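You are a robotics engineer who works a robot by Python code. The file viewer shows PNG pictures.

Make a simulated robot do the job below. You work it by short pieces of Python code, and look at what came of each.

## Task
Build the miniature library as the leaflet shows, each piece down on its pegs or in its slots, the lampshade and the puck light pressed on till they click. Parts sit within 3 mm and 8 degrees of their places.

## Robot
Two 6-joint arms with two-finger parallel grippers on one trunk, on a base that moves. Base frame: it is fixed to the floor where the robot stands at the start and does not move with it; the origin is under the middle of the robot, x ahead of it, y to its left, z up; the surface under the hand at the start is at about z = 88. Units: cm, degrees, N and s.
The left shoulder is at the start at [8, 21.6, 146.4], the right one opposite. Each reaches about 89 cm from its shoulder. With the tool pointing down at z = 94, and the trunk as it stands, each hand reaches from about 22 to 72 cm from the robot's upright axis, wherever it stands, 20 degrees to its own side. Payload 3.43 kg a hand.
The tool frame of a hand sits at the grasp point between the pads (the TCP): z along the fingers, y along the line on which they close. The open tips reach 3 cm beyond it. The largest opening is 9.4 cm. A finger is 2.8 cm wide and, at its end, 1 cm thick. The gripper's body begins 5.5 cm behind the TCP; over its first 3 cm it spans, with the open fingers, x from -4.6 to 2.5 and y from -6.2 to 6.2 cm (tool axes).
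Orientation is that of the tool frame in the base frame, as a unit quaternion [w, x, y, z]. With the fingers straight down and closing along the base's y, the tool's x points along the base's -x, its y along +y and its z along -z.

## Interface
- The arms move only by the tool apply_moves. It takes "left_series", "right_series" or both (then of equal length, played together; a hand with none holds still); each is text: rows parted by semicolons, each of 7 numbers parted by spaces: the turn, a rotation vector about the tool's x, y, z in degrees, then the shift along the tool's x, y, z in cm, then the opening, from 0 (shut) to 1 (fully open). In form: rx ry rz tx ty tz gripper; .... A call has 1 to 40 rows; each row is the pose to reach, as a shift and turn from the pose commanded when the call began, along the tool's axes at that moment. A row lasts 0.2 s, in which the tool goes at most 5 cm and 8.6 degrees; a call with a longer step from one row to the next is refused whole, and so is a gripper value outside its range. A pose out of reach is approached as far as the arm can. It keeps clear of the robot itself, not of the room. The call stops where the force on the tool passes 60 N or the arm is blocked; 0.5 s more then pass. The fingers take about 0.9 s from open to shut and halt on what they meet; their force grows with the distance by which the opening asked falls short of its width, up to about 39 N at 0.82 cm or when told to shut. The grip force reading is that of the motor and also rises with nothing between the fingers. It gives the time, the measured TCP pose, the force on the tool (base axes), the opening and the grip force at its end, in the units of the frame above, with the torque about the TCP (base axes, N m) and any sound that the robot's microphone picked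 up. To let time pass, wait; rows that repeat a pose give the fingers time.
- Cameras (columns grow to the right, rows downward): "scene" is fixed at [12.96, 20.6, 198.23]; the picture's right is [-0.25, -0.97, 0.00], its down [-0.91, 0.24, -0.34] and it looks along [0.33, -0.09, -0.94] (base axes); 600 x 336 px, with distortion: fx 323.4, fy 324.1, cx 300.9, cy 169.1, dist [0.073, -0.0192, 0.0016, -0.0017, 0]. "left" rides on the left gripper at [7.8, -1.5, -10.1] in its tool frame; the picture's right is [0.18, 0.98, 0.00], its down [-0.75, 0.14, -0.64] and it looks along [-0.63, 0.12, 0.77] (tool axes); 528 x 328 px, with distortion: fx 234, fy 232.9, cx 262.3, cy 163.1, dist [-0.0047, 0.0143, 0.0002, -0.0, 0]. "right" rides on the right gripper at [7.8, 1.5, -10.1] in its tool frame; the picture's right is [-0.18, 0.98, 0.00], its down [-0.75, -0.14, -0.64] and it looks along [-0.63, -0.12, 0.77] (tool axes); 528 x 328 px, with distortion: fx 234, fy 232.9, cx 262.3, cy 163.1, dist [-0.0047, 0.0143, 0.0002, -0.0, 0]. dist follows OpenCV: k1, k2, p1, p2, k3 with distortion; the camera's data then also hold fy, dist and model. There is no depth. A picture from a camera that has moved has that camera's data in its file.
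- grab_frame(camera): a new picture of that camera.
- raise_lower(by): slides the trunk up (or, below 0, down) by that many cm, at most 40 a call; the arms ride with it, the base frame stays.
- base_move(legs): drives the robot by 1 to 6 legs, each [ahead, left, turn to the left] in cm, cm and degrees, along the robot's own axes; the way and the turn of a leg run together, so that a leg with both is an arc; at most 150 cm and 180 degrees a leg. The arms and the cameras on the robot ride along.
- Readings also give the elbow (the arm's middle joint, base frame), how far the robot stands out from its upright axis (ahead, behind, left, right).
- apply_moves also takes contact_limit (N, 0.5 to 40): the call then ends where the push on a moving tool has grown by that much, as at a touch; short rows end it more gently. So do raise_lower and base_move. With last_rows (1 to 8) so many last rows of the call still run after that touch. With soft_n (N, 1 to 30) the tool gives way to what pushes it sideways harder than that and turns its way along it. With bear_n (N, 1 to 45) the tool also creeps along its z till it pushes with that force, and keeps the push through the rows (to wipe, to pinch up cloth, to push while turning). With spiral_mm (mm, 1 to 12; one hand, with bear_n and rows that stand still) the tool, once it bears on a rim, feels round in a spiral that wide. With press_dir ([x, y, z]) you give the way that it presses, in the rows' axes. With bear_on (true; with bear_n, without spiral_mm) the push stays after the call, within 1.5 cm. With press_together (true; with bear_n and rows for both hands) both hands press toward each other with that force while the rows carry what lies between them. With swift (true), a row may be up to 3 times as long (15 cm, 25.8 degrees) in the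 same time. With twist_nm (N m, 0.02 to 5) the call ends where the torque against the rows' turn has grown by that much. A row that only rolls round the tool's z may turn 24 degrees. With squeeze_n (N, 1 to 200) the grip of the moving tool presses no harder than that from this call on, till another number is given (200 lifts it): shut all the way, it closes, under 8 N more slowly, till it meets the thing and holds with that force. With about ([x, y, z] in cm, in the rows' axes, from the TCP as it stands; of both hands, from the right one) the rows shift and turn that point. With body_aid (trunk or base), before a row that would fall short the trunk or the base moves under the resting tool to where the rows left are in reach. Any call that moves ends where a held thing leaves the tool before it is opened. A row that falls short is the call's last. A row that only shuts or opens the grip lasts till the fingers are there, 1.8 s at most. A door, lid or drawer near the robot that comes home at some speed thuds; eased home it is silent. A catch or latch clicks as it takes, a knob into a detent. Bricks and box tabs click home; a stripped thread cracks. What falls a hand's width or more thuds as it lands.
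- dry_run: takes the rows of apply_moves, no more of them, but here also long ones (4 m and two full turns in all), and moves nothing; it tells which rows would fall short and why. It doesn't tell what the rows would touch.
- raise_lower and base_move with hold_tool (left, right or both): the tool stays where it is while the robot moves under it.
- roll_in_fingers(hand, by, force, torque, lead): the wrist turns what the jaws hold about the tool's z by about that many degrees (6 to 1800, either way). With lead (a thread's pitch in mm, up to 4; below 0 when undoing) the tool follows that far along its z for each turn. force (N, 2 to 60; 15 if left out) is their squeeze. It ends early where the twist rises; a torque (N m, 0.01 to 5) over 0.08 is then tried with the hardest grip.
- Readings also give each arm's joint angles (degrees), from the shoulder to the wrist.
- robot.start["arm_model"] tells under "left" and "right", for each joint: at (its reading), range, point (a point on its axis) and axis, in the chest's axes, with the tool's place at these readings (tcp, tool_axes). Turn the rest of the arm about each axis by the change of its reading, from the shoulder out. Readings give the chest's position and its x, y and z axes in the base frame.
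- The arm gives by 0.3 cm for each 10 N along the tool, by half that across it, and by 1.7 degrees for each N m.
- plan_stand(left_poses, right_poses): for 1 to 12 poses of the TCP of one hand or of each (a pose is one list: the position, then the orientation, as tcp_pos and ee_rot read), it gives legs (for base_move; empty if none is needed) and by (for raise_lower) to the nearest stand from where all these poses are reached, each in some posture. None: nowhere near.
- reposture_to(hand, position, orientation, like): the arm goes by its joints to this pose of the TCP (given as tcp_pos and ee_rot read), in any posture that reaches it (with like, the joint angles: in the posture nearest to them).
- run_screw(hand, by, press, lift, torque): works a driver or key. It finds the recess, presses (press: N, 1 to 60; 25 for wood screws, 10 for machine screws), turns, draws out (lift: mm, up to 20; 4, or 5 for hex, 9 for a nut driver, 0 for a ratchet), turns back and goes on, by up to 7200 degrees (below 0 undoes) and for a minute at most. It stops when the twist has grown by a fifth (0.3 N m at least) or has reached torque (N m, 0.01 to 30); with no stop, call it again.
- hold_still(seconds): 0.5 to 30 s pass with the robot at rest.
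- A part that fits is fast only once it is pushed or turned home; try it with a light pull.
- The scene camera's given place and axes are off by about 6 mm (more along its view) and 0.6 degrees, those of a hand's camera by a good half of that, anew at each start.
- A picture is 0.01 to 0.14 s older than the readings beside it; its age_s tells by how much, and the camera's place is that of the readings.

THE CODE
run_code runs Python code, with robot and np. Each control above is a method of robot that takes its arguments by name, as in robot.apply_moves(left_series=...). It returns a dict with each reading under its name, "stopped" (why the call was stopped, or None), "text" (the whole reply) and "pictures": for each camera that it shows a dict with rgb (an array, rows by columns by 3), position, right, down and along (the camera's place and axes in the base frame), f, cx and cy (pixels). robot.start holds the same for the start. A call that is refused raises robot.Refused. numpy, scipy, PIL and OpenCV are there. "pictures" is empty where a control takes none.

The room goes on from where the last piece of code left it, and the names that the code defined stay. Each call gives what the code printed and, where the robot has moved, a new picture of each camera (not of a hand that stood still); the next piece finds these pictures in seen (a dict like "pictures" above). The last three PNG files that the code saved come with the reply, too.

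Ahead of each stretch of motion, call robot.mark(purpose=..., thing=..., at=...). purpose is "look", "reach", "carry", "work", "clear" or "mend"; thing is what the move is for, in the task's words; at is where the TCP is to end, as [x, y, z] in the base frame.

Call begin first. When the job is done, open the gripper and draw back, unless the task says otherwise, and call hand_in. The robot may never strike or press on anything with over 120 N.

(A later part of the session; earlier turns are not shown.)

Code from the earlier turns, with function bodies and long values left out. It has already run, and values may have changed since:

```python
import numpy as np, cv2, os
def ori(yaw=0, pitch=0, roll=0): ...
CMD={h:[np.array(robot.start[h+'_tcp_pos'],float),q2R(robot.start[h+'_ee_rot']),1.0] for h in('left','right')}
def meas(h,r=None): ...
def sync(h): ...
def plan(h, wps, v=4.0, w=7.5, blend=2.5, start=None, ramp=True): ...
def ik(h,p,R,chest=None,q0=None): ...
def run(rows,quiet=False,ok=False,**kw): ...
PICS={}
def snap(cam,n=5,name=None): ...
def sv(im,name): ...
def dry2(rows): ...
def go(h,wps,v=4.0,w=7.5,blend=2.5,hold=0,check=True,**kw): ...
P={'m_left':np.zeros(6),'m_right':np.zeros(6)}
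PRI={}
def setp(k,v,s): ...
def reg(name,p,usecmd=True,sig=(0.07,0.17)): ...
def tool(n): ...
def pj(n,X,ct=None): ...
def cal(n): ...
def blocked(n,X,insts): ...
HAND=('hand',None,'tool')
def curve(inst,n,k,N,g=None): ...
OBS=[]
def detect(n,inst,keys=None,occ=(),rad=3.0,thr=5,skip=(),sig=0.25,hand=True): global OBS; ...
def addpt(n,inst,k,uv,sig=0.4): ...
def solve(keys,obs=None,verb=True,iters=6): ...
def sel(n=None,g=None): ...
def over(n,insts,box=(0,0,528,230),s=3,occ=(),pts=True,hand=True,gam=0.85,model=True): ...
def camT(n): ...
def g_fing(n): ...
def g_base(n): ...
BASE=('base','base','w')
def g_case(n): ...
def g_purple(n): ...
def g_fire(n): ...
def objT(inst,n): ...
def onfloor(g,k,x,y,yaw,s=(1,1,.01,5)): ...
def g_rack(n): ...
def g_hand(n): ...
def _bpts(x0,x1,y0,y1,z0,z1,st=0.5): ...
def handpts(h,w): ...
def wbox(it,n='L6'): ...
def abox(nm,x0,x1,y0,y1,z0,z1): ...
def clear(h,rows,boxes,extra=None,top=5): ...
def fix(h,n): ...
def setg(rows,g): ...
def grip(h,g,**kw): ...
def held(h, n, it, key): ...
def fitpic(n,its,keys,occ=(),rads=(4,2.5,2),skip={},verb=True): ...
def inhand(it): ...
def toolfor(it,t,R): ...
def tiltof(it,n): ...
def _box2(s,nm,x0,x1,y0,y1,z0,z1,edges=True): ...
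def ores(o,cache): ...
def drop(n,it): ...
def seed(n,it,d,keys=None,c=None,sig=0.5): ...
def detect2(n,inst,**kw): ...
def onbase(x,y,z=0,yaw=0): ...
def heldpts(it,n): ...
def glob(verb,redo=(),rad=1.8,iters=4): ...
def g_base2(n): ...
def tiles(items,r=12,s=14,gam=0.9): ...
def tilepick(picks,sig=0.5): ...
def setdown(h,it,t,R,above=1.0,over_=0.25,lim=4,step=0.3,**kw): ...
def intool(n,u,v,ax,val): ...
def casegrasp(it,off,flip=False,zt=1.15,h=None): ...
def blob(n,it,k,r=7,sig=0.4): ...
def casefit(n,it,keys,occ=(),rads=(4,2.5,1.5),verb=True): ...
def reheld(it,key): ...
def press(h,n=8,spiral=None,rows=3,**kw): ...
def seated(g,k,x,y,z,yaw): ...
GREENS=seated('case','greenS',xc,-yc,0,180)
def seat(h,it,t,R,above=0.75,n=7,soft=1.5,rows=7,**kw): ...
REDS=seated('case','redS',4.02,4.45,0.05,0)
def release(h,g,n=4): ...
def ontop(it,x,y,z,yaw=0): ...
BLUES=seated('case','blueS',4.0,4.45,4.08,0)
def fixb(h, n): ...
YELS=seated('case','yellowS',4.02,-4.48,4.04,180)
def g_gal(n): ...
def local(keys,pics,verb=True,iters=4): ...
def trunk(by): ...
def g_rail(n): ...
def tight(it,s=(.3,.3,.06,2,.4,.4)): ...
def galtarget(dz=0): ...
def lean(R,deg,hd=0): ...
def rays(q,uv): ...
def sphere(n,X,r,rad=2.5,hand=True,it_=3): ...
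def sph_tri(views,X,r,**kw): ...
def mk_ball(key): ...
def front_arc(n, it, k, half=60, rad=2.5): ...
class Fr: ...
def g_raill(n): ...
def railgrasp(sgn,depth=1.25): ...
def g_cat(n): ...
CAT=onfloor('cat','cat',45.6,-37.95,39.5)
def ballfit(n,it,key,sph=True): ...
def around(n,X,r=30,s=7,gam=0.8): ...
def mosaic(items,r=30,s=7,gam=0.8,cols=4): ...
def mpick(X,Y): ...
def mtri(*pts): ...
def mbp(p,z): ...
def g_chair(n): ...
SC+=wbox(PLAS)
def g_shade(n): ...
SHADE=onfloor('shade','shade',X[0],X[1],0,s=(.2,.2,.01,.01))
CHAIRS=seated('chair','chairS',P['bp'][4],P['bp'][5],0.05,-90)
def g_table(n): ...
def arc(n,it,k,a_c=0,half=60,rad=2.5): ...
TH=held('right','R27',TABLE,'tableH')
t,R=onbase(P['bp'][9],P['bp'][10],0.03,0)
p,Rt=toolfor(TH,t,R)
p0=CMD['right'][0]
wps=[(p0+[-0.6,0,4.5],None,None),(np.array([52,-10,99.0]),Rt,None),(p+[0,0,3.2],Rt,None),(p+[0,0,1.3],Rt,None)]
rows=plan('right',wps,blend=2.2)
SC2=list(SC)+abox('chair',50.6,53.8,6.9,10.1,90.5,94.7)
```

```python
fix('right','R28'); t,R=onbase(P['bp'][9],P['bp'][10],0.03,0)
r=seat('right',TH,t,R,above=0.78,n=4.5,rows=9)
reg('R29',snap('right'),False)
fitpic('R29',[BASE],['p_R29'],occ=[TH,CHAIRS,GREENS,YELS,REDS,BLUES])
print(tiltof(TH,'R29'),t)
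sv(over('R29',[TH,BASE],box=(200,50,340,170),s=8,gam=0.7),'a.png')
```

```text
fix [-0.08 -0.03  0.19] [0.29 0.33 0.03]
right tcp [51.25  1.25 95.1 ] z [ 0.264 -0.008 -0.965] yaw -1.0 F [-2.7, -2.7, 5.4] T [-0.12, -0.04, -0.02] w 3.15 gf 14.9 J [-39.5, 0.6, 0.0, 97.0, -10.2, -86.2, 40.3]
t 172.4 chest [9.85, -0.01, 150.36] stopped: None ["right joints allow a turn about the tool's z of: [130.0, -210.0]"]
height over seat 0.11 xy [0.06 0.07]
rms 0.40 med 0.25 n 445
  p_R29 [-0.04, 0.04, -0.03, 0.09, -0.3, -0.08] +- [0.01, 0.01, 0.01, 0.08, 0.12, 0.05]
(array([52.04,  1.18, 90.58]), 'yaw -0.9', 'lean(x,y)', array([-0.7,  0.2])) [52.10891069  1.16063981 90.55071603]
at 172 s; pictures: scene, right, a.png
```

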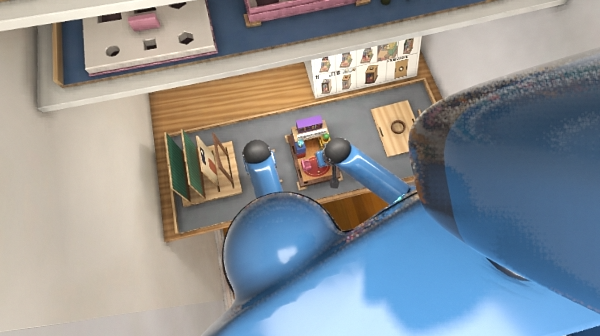

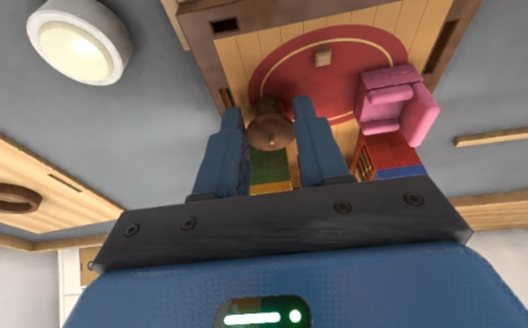

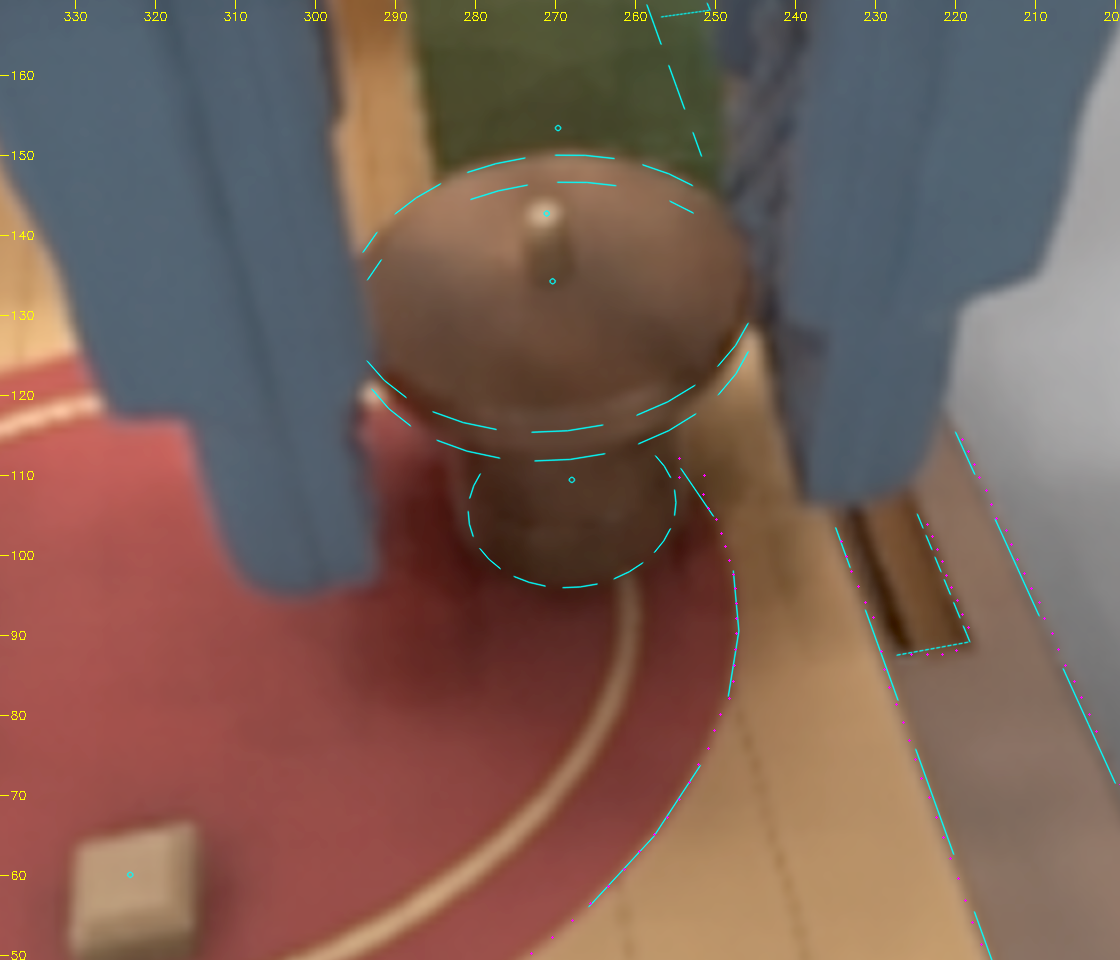

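```python
TABS=seated('table','tableS',P['bp'][9],P['bp'][10],0.05,0)
SC2+=abox('table',50.5,53.7,-0.45,2.75,90.5,93.2)+abox('tpeg',51.8,52.4,0.85,1.45,93,93.9)
tc,Rc=objT(CAT,None); print(tc,P['kd'])
yawc=np.degrees(np.arctan2(Rc[1,0],Rc[0,0]))
for pitch in (0,5):
    Rg=ori(yawc,pitch); zd=Rg.apply([0,0,1.])
    pg=tc+Rc@[-0.4,0,0]+[0,0,0.25+1.4*np.sin(np.radians(pitch))]-3*zd
    hov=pg+[0,0,4.2]
    p0,R0,_=CMD['right']
    wps=[(p0-3.8*R0.apply([0,0,1.]),R0,0.48),(np.array([47.5,-14,100]),ori(15,7),0.42),(hov+[0,1.5,2.0],Rg,0.36),(hov,Rg,0.36)]
    rows=plan('right',wps,start=[p0,R0,0.48],blend=2.0)
    print(pitch,pg,len(rows),dry2({'right':rows+plan('right',[(pg,Rg,0.36)],start=rows[-1])}))
    clear('right',rows,SC2)
    for pp in [(48.57,4.8,93.8),(48.57,4.8,98.5)]:
        print(ik('right',np.array(pp),ori(-0.7,pitch)))
```

```text
[ 45.6010461  -37.91123988  88.73992815] [0.98799842 0.81997287 1.29387245]
0 [ 45.29145425 -38.16452409  91.98992815] 14 True
[('tip-', 'table', 0.55), ('tip+', 'table', 0.75), ('fing-', 'table', 1.73), ('fing+', 'table', 1.79), ('fing+', 'chair', 1.8)]
(array([-41.,   8.,   0.,  88.,   0., -95.,  41.]), 0.0, array([ 24., -16., 115.]))
(array([ -41.,    8.,    0.,   96.,    0., -104.,   41.]), 0.0, array([ 24., -16., 115.]))
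5 [ 45.08908395 -38.33008788  92.10053029] 14 True
[('tip-', 'table', 0.55), ('tip+', 'table', 0.75), ('fing-', 'table', 1.74), ('fing+', 'table', 1.79), ('fing+', 'chair', 1.8)]
(array([-42.,   6.,   0.,  90.,  -3., -92.,  43.]), 0.0, array([ 23., -17., 115.]))
(array([ -42.,    6.,    0.,   98.,   -3., -100.,   42.]), 0.0, array([ 23., -17., 115.]))
at 172 s; pictures: scene
```

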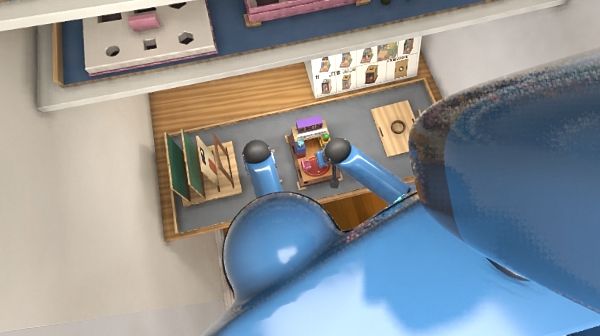

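```python
fixb('right','R29')
Rg=ori(yawc,0); zd=Rg.apply([0,0,1.]); pg=tc+Rc@[-0.4,0,0]+[0,0,0.25]-3*zd; hov=pg+[0,0,4.2]
p0,R0,_=CMD['right']
wps=[(p0-3.8*R0.apply([0,0,1.]),R0,0.48),(np.array([47.5,-14,100]),ori(15,7),0.42),(hov+[0,1.5,2.0],Rg,0.36),(hov,Rg,0.36)]
robot.mark(purpose='clear',thing='side table',at=[float(x) for x in wps[0][0]])
r=grip('right',0.48)
assert r['right_gripper_width']>4.3
reg('R30',snap('right'),False)
sync('right')
robot.mark(purpose='reach',thing='cat',at=[float(x) for x in hov])
r=go('right',wps,blend=2.0)
reg('R31',snap('right'),False)
sv(over('R31',[CAT],box=(190,20,350,150),s=8,gam=0.7),'a.png')
fitpic('R30',[BASE],['p_R30'],occ=[TABS,CHAIRS,GREENS,YELS,REDS,BLUES])
sv(over('R30',[TABS,BASE],box=(200,50,340,170),s=8,gam=0.7),'b.png')
```

```text
fix [-0.18 -0.03 -0.1 ] [ 0.02 -0.32 -0.13]
right tcp [51.27  1.25 95.08] z [ 0.262 -0.008 -0.965] yaw -1.0 F [-0.5, -0.2, -0.1] T [-0.04, 0.02, -0.01] w 4.58 gf 0.0 J [-39.4, 0.5, 0.0, 97.2, -10.0, -86.2, 40.2]
t 173.8 chest [9.99, -0.01, 150.43] stopped: None ["right joints allow a turn about the tool's z of: [130.0, -210.0]"]
Traceback (most recent call last):
  File "code114", line 8, in <module>
    reg('R30',snap('right'),False)
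    ~~~^^^^^^^^^^^^^^^^^^^^^^^^^^^
TypeError: 'numpy.ndarray' object is not callable
at 174 s; pictures: scene, right
```

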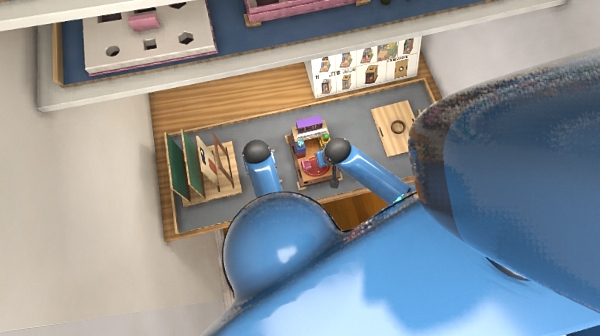

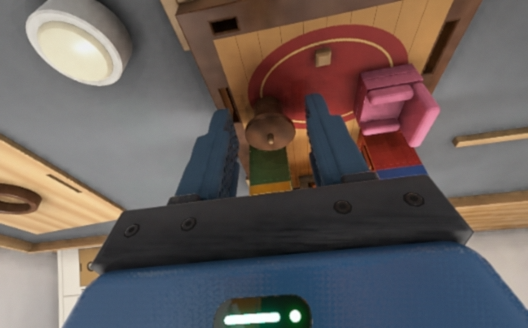

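```python
print(type(reg)); 
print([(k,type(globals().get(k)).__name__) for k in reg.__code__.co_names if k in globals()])
import types
def deps(f,seen_=None):
    seen_=seen_ if seen_ is not None else {}
    def names(c):
        s=set(c.co_names)
        for k in c.co_consts:
            if isinstance(k,types.CodeType): s|=names(k)
        return s
    import dis
    def gl(c):
        s={i.argval for i in dis.get_instructions(c) if i.opname=='LOAD_GLOBAL'}
        for k in c.co_consts:
            if isinstance(k,types.CodeType): s|=gl(k)
        return s
    return gl(f.__code__)
allg={}
for k,f in list(globals().items()):
    if isinstance(f,types.FunctionType) and f.__globals__ is globals():
        for g_ in deps(f): allg.setdefault(g_,[]).append(k)
print({g_:(type(globals()[g_]).__name__,v[:4]) for g_,v in allg.items() if g_ in globals() and not callable(globals()[g_]) and not isinstance(globals()[g_],types.ModuleType)})
print(sorted(allg))
```

```text
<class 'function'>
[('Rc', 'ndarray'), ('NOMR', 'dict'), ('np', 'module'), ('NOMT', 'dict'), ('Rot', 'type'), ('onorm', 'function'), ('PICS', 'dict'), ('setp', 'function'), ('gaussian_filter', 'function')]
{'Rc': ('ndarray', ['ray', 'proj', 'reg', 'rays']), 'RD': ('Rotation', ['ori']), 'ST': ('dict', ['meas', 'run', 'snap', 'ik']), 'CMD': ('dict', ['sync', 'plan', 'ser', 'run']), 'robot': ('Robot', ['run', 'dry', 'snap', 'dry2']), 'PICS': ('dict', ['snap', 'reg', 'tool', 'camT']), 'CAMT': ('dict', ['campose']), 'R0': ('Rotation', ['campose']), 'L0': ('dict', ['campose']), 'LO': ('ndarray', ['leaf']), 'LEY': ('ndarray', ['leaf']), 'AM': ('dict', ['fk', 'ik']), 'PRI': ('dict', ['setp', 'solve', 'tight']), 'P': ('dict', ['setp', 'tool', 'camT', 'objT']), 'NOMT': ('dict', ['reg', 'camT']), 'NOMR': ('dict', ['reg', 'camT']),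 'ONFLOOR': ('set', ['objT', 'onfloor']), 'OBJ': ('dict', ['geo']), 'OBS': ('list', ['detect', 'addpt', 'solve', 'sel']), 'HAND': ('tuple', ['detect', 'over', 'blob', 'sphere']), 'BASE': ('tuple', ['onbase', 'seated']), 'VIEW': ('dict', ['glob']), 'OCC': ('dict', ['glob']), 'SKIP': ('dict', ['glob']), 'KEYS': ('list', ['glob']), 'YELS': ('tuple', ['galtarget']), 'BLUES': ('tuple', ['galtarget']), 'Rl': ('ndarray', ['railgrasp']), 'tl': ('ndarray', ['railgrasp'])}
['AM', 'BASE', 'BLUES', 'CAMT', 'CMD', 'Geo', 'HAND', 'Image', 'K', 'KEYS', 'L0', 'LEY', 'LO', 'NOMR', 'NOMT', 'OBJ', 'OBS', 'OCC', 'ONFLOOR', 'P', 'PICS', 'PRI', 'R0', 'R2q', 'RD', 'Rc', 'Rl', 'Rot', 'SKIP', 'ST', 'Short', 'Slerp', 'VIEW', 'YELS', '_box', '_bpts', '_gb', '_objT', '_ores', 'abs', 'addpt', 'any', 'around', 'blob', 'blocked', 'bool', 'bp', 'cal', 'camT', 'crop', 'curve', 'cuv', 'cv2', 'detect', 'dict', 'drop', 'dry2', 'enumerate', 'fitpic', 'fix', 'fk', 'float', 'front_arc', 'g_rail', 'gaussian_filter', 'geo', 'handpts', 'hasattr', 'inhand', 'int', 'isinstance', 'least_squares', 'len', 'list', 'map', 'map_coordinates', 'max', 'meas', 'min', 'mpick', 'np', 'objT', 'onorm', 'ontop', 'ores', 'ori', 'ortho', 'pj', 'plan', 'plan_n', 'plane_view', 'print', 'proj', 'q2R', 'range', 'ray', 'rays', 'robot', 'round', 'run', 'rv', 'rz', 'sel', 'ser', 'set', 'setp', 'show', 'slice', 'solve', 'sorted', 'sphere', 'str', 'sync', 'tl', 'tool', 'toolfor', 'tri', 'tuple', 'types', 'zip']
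at 174 s; pictures: none, as the robot has not moved
```

```python
def Rc(p): return np.array([p['right'],p['down'],p['along']],float).T
print(pj('R29',onbase(P['bp'][6],P['bp2'][0],0.33)[0]))
reg('R30',snap('right'),False)
fitpic('R30',[BASE],['p_R30'],occ=[TABS,CHAIRS,GREENS,YELS,REDS,BLUES])
sv(over('R30',[TABS,BASE],box=(200,50,340,170),s=8,gam=0.7),'b.png')
fix('right','R30')
robot.mark(purpose='reach',thing='cat',at=[float(x) for x in hov])
r=go('right',wps,blend=2.0)
reg('R31',snap('right'),False)
sv(over('R31',[CAT],box=(190,20,350,150),s=8,gam=0.7),'a.png')
```

```text
[[322.36233887  57.60712914]]
rms 0.38 med 0.20 n 473
  p_R30 [-0.09, 0.04, -0.1, 0.1, -0.3, -0.02] +- [0.01, 0.01, 0.01, 0.08, 0.12, 0.04]
fix [0.02 0.   0.14] [0.08 0.11 0.07]
right tcp [ 45.29 -38.22  96.16] z [-0.004  0.001 -1.   ] yaw 39.3 F [-0.1, -0.8, -0.3] T [-0.01, 0.03, -0.02] w 3.43 gf 0.1 J [31.4, -5.5, 0.0, 106.9, -0.1, -101.6, -70.6]
t 177.2 chest [9.98, -0.01, 150.43] stopped: None ["right joints allow a turn about the tool's z of: [240.0, -100.0]"]
at 177 s; pictures: scene, right, b.png, a.png
```

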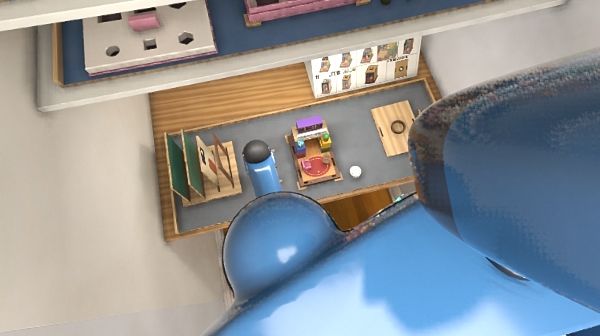

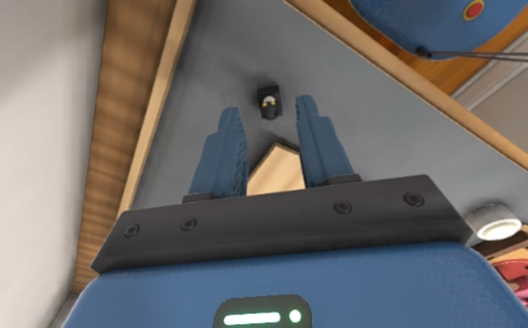

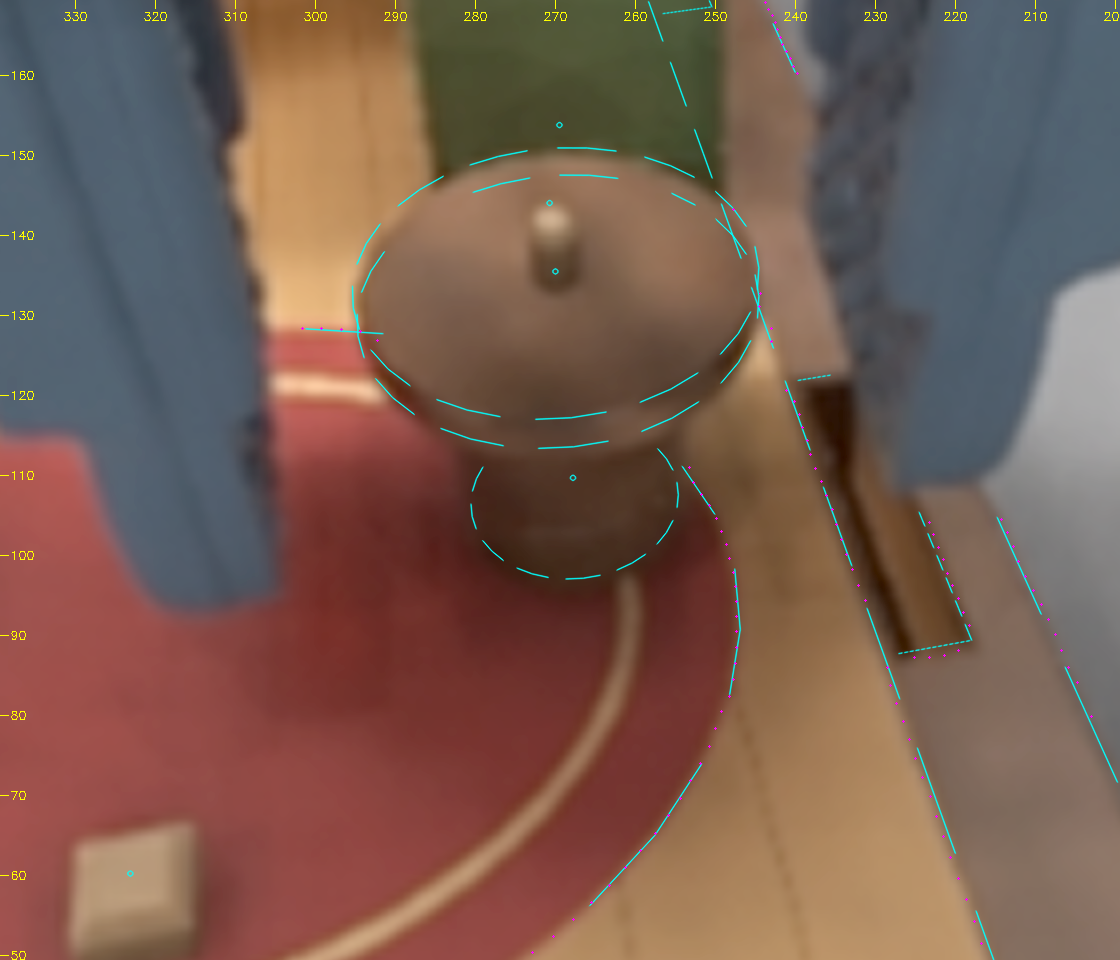

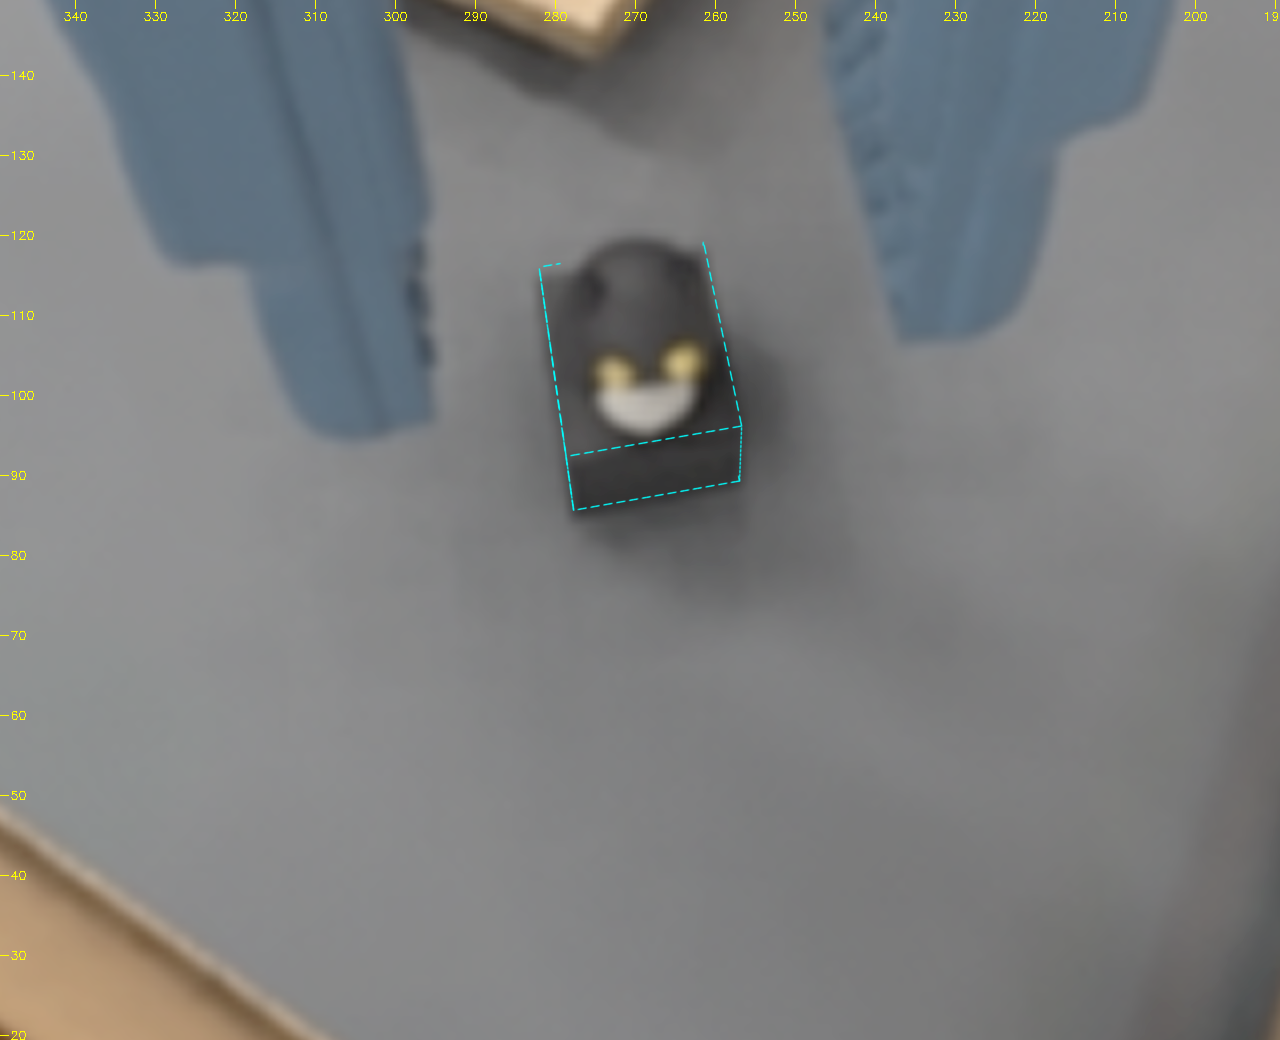

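```python
fitpic('R31',[CAT],['p_R31'],rads=(2,1.5))
fix('right','R31')
robot.mark(purpose='reach',thing='cat',at=[float(x) for x in pg])
rows=plan('right',[(pg+[0,0,0.03],Rg,0.3)],v=2.0)
r=run({'right':rows},contact_limit=6)
r=grip('right',0.0,squeeze_n=15)
reg('R32',snap('right'))
sv(over('R32',[CAT],box=(200,60,340,180),s=9,gam=0.6),'a.png')
```

```text
rms 0.33 med 0.26 n 71
  p_R31 [0.12, 0.06, -0.16, 0.03, -0.14, -0.22] +- [0.03, 0.02, 0.05, 0.16, 0.16, 0.15]
fix [ 0.08 -0.05 -0.26] [ 0.05  0.17 -0.27]
right tcp [ 45.22 -38.02  92.25] z [-0.004  0.001 -1.   ] yaw 39.9 F [-0.2, -0.3, 0.3] T [-0.01, 0.0, 0.03] w 2.89 gf 0.1 J [31.4, -5.8, 0.0, 100.2, -0.2, -94.6, -71.0]
t 179.4 chest [9.99, -0.02, 150.43] stopped: None ["right joints allow a turn about the tool's z of: [240.0, -100.0]"]
right tcp [ 45.24 -38.02  92.29] z [-0.006 -0.    -1.   ] yaw 39.9 F [-0.3, 0.6, 1.2] T [-0.03, 0.0, 0.01] w 1.69 gf 14.7 J [31.4, -5.7, 0.0, 100.2, -0.2, -94.7, -71.0]
t 180.8 chest [9.97, -0.01, 150.43] stopped: None ["right joints allow a turn about the tool's z of: [240.0, -100.0]"]
at 181 s; pictures: scene, right, a.png
```

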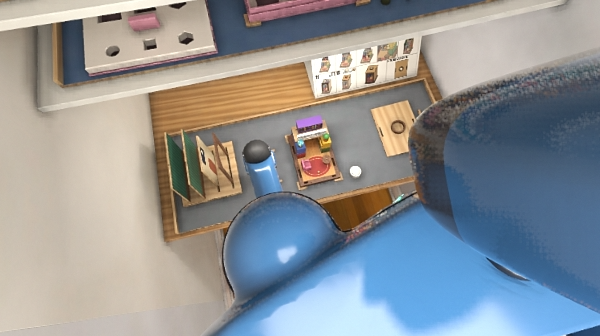

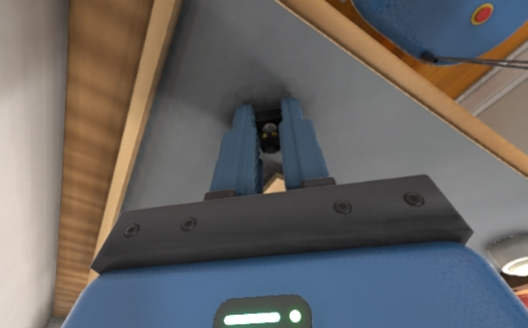

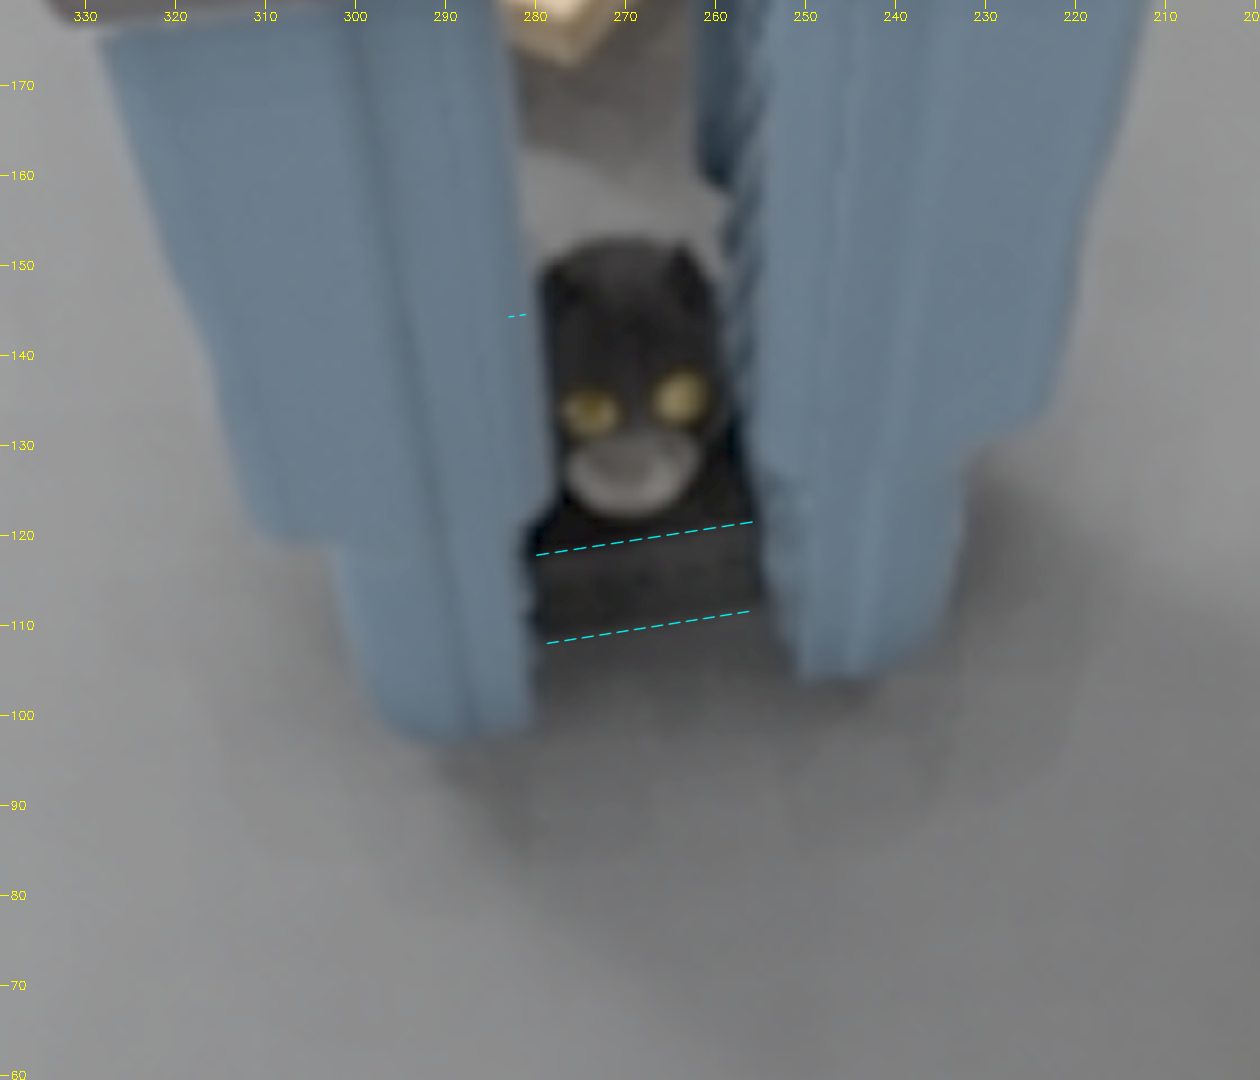

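```python
print([(o['n'],o['k']) for o in OBS if o['i'][0]=='cat'], PRI['kd'], PRI[CAT[1]])
P['p_R31'][:]=0
setp('kd',[0.99,0.855,1.29],[.1,.02,.1])
ns=sorted({o['n'] for o in OBS if o['i'][0]=='cat'})
for rad in (1.5,1.5):
    detect('R31',CAT,rad=rad)
    solve([CAT[1],'kd','p_R31'],sel(ns,['cat']))
sv(over('R31',[CAT],box=(240,75,300,130),s=18,gam=0.5),'a.png')
# pose of the grip picture: hover pose plus the commanded descent
reg('R32',PICS['R32'],False)
print(tool('R31')[0],tool('R32')[0],PICS['R32']['cmd'][0] if PICS['R32'].get('cmd') is not None else None)
```

```text
[('R16', 'b101'), ('R16', 'b111'), ('R16', 'b010'), ('R16', 'b001'), ('R11', 'b100'), ('R11', 'b110'), ('R11', 'b010'), ('R11', 'b011'), ('R11', 'b101'), ('R17', 'b101'), ('R17', 'b111'), ('R17', 'b010'), ('R17', 'b001'), ('R11', 'bx10'), ('R16', 'by01'), ('R16', 'bx11'), ('R17', 'by01'), ('R17', 'bx11'), ('R31', 'by00'), ('R31', 'bz00'), ('R31', 'bx01'), ('R31', 'by01'), ('R31', 'bz01'), ('R31', 'bx10'), ('R31', 'bx11'), ('R31', 'bz11')] (array([1.  , 0.85, 1.  ]), array([0.15, 0.15, 0.3 ])) (array([ 45.6 , -37.95,  88.8 ,  39.5 ]), array([1.  , 1.  , 0.01, 5.  ]))
rms 0.37 med 0.17 n 164
  cat [45.61, -37.93, 88.8, 40.01] +- [0.01, 0.01, 0.01, 0.26]
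  kd [0.99, 0.84, 1.29] +- [0.01, 0.0, 0.04]
  p_R31 [0.08, 0.02, -0.01, 0.02, -0.06, -0.09] +- [0.03, 0.02, 0.06, 0.16, 0.16, 0.16]
rms 0.38 med 0.19 n 171
  cat [45.61, -37.93, 88.8, 39.87] +- [0.01, 0.01, 0.01, 0.26]
  kd [0.99, 0.85, 1.29] +- [0.01, 0.0, 0.03]
  p_R31 [0.08, 0.02, -0.01, 0.01, -0.07, -0.08] +- [0.03, 0.02, 0.06, 0.16, 0.16, 0.16]
[ 45.3377137  -38.25439389  96.0852576 ] [ 45.24427518 -38.11265441  92.22886292] [ 45.29145425 -38.16452409  92.01992815]
at 181 s; pictures: a.png
```

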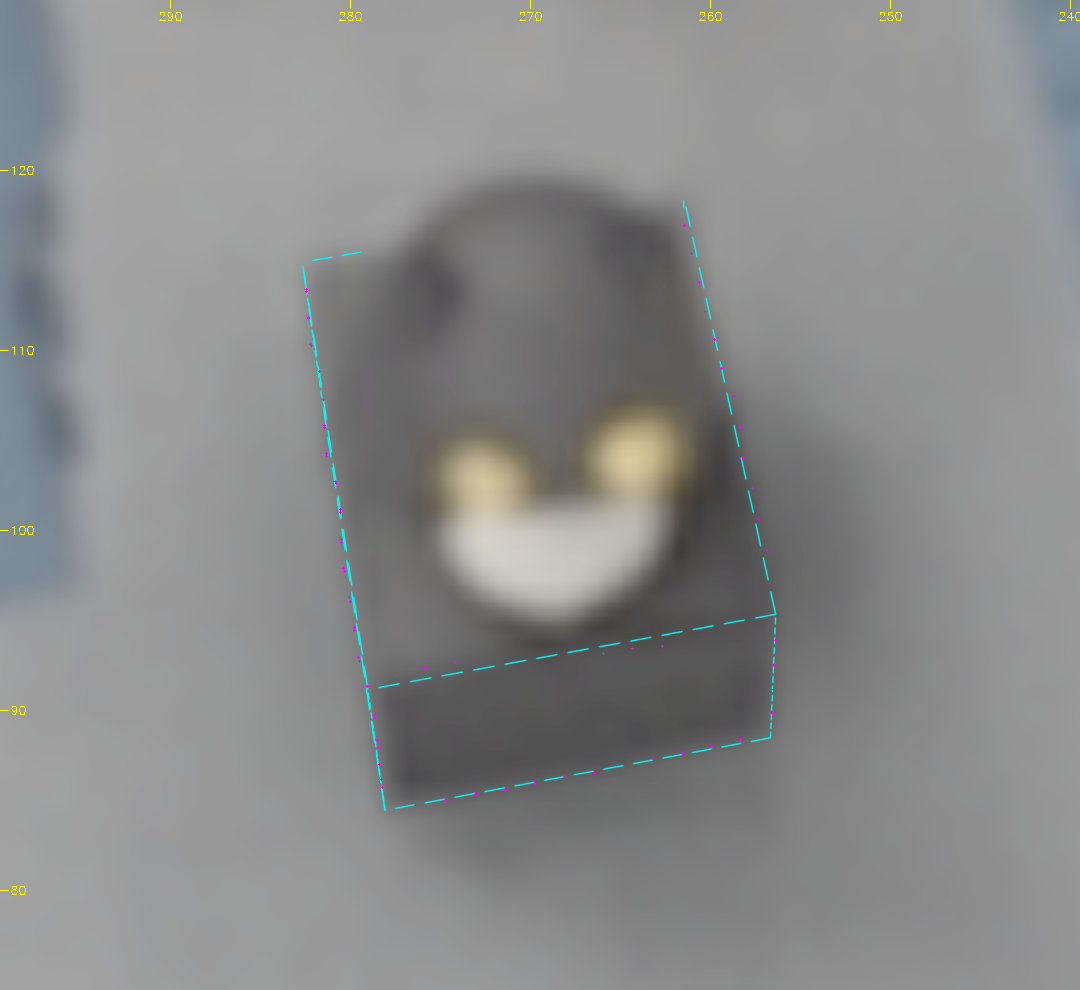

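```python
KH=held('right','R32',CAT,'catH')
# faces lie flat on the pads: centre and yaw come from the jaws
ti,Ri=inhand(KH); print(ti,Ri.round(3))
B0=np.array([[-1,0,0],[0,1,0],[0,0,-1.]]); setp('catH',[-ti[0],0,-3.46,0,0,0],[.15,.02,.05,.3,.3,.3]); KH=('cat','catH',('held',B0)); print(inhand(KH))
for rad in (2,1.5):
    detect('R32',KH,keys=['by00','by01'],rad=rad,thr=2); solve(['catH'],sel(['R32'],['cat']),verb=rad==1.5)
sync('right')
t,R=onbase(P['bp'][6],P['bp2'][0],0.03,0)
p,Rt=toolfor(KH,t,R); print(p,Rt.apply([0,0,1.]))
p0=CMD['right'][0]
wps=[(p0+[0,0,6.0],None,None),(np.array([46.8,-9,99.5]),ori(5,0),None),(p+[-0.3,-0.5,4.8],Rt,None),(p+[0,0,1.3],Rt,None)]
rows=plan('right',wps,blend=2.5)
SC3=SC2+abox('puck',43.3,48.1,-10.4,-5.6,88.7,91.5)
clear('right',rows,SC3,heldpts(KH,'R32'),top=7); print(len(rows),dry2({'right':rows}))
clear('right',[(p,Rt,0.18),(p,Rt,0.27)],SC2,top=7)
```

```text
[-0.41083921 -0.1081054   3.48686024] [[-1.     0.001  0.004]
 [ 0.001  1.     0.004]
 [-0.004  0.004 -1.   ]]
(array([-0.41083921,  0.        ,  3.46      ]), array([[-1.,  0.,  0.],
       [ 0.,  1.,  0.],
       [ 0.,  0., -1.]]))
rms 0.20 med 0.19 n 27
  catH [0.44, -0.0, -3.47, 0.0, -0.0, -0.25] +- [0.03, 0.02, 0.05, 0.29, 0.3, 0.26]
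[48.53627175  4.79225316 94.02637697] [-4.43959401e-03  1.10436670e-04 -9.99990139e-01]
[('fing+', 'chair', 0.8), ('tip-', 'table', 1.12), ('held', 'floor', 1.13), ('fing-', 'table', 1.15), ('held', 'table', 1.22), ('tip+', 'chair', 1.3), ('held', 'base', 1.33)]
15 True
[('tip-', 'base', 0.5), ('tip+', 'base', 0.5), ('fing-', 'table', 0.54), ('fing+', 'chair', 0.58), ('tip-', 'table', 0.6), ('tip+', 'chair', 0.64), ('fing-', 'tpeg', 1.9)]
at 181 s; pictures: scene
```

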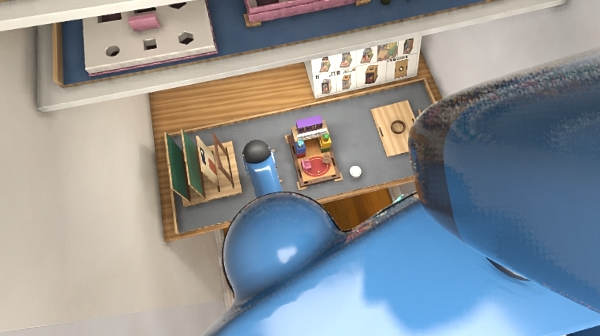

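```python
robot.mark(purpose='carry',thing='cat',at=[float(x) for x in p])
r=run({'right':rows})
reg('R33',snap('right'))
fitpic('R33',[BASE],['p_R33'],occ=[KH,TABS,CHAIRS,GREENS,YELS,REDS,BLUES])
sv(over('R33',[KH,BASE,CHAIRS,TABS],box=(170,40,400,200),s=6,gam=0.6),'a.png')
```

```text
right tcp [48.83  4.71 95.04] z [-0.    -0.004 -1.   ] yaw -1.0 F [-0.5, -0.2, 0.5] T [0.0, 0.0, 0.0] w 1.69 gf 15.2 J [-40.5, 7.7, 0.0, 90.3, -0.2, -98.1, 41.7]
t 184.2 chest [9.98, -0.06, 150.43] stopped: None ["right joints allow a turn about the tool's z of: [130.0, -210.0]"]
rms 0.57 med 0.43 n 579
  p_R33 [0.1, -0.03, 0.08, -0.01, 0.03, -0.14] +- [0.01, 0.01, 0.01, 0.1, 0.11, 0.04]
at 184 s; pictures: scene, right, a.png
```

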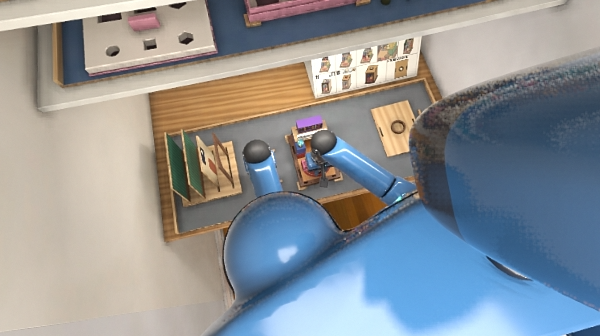

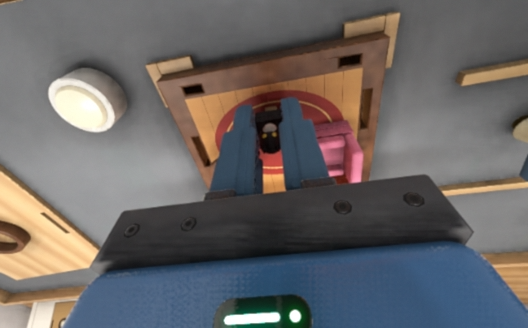

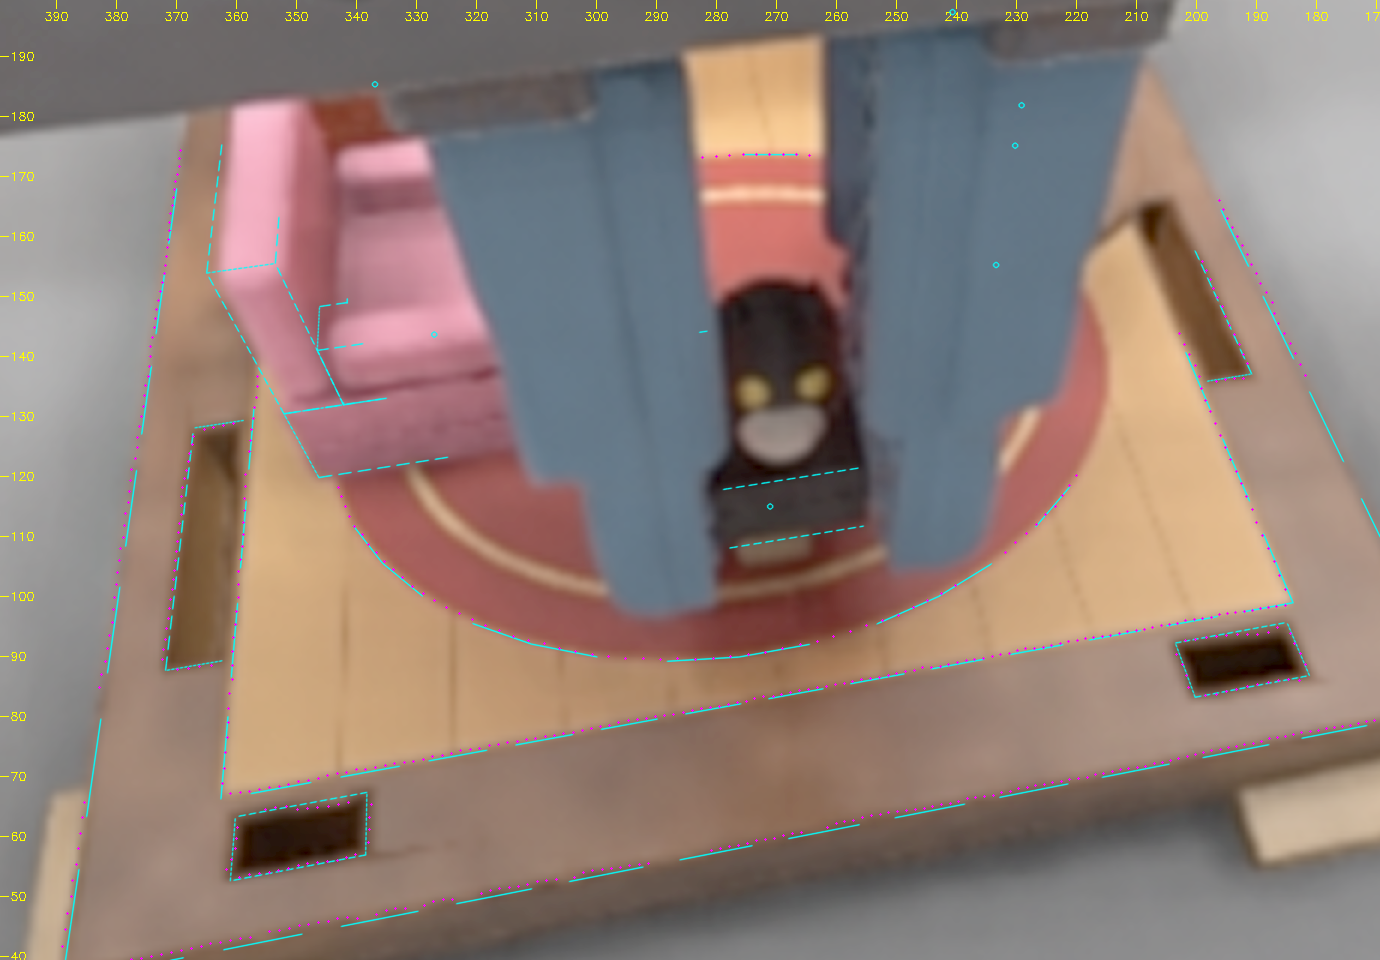

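```python
print(tiltof(KH,'R33'),t)
fix('right','R33')
r=seat('right',KH,t,R,above=0.78,n=4.5,rows=9)
reg('R34',snap('right'),False)
fitpic('R34',[BASE],['p_R34'],occ=[KH,TABS,CHAIRS,GREENS,YELS,REDS,BLUES])
print(tiltof(KH,'R34'),t)
sv(over('R34',[KH,BASE],box=(200,60,340,180),s=8,gam=0.6),'a.png')
```

```text
(array([49.17,  4.66, 91.77]), 'yaw -1.1', 'lean(x,y)', array([-0.1,  0.2])) [48.96484101  4.78752056 90.55071603]
fix [ 0.2  -0.12 -0.08] [-0.15 -0.11 -0.44]
right tcp [48.54  4.88 94.06] z [ 0.002 -0.002 -1.   ] yaw -0.7 F [-0.3, -0.2, 5.0] T [0.02, 0.06, -0.01] w 1.69 gf 14.7 J [-40.8, 7.6, 0.0, 88.2, -0.2, -96.0, 41.5]
t 186.9 chest [10.09, -0.07, 150.41] stopped: None ["right joints allow a turn about the tool's z of: [130.0, -210.0]"]
height over seat 0.03 xy [0.   0.09]
rms 0.65 med 0.54 n 576
  p_R34 [-0.0, 0.02, 0.01, 0.06, 0.06, 0.05] +- [0.01, 0.01, 0.01, 0.09, 0.11, 0.05]
(array([48.96,  4.81, 90.58]), 'yaw -0.6', 'lean(x,y)', array([-0.3,  0.2])) [48.96484101  4.78752056 90.55071603]
at 187 s; pictures: scene, right, a.png
```

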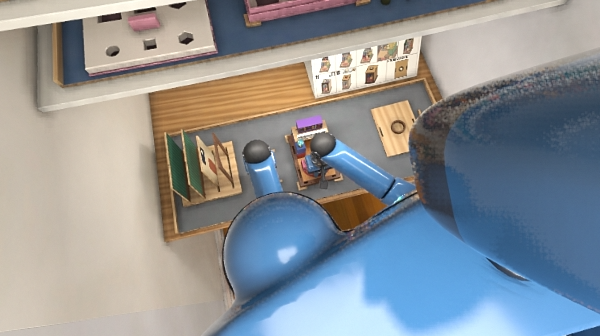

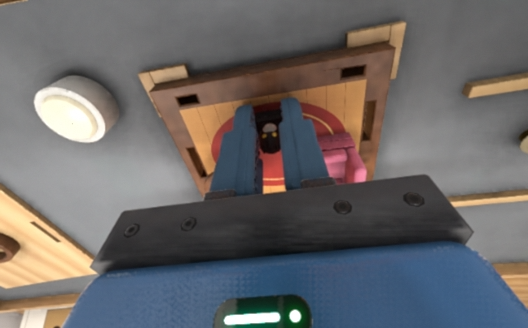

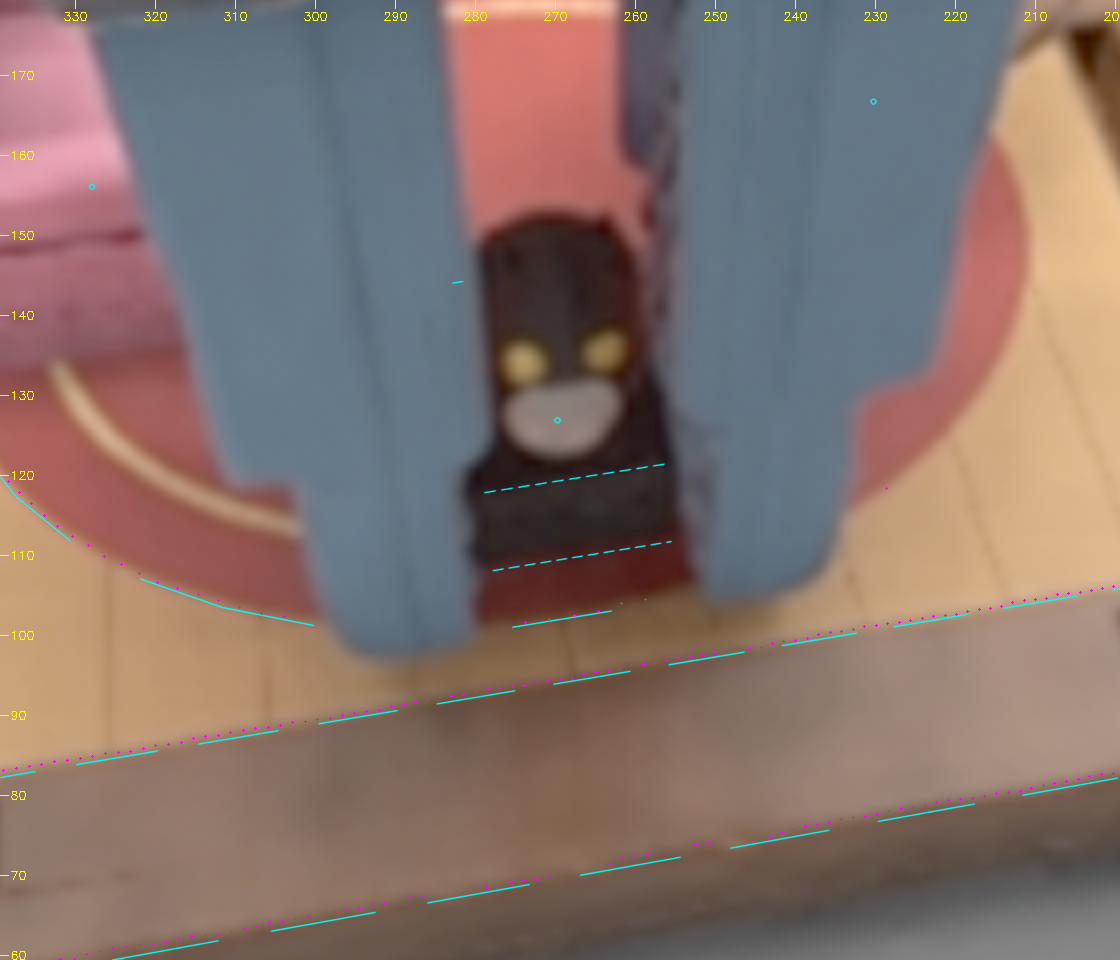

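```python
print(P['sd'],P[SHADE[1]],CMD['left'][0],meas('left')[0])
reg('L38',snap('left'),False)
sv(over('L38',[SHADE],box=(225,60,305,140),s=13,gam=0.8),'a.png')
Xs=objT(SHADE,None)[0]+[0,0,1.2]
c=[]
for n in PICS:
    if n[0] not in 'LR': continue
    q=cal(n); uv=np.array(pj(n,Xs)).ravel(); d=np.linalg.norm(Xs-q['position'])
    if 10<uv[0]<518 and 10<uv[1]<300 and (Xs-q['position'])@q['along']>0 and not blocked(n,Xs[None],[HAND])[0]: c.append((round(float(d),1),round(float(np.degrees(np.arcsin((q['position'][2]-Xs[2])/d)))),n))
print(sorted(c))
ns=[n for d,e,n in sorted(c,key=lambda x:x[1])][:12]
sv(mosaic([(n,Xs) for n in ns],r=24,s=8,cols=4,gam=1.0),'b.png')
```

```text
[1.13       0.85       0.793361   2.3617263  0.61511695] [ 5.47270560e+01  2.42226291e+01  8.88000000e+01 -3.24012319e-07] [54.00583084 23.9265538  96.03665566] [53.79 23.69 96.24]
[(17.1, 55, 'L37'), (17.2, 55, 'L38'), (20.2, 40, 'L14'), (22.5, 42, 'L13'), (23.3, 44, 'L12'), (24.0, 41, 'R23'), (24.0, 41, 'R24'), (24.9, 43, 'R22'), (24.9, 49, 'L16'), (25.7, 50, 'L15'), (30.8, 20, 'L7'), (31.8, 38, 'L5'), (33.5, 40, 'L36'), (34.2, 42, 'L35')]
at 187 s; pictures: a.png, b.png
```

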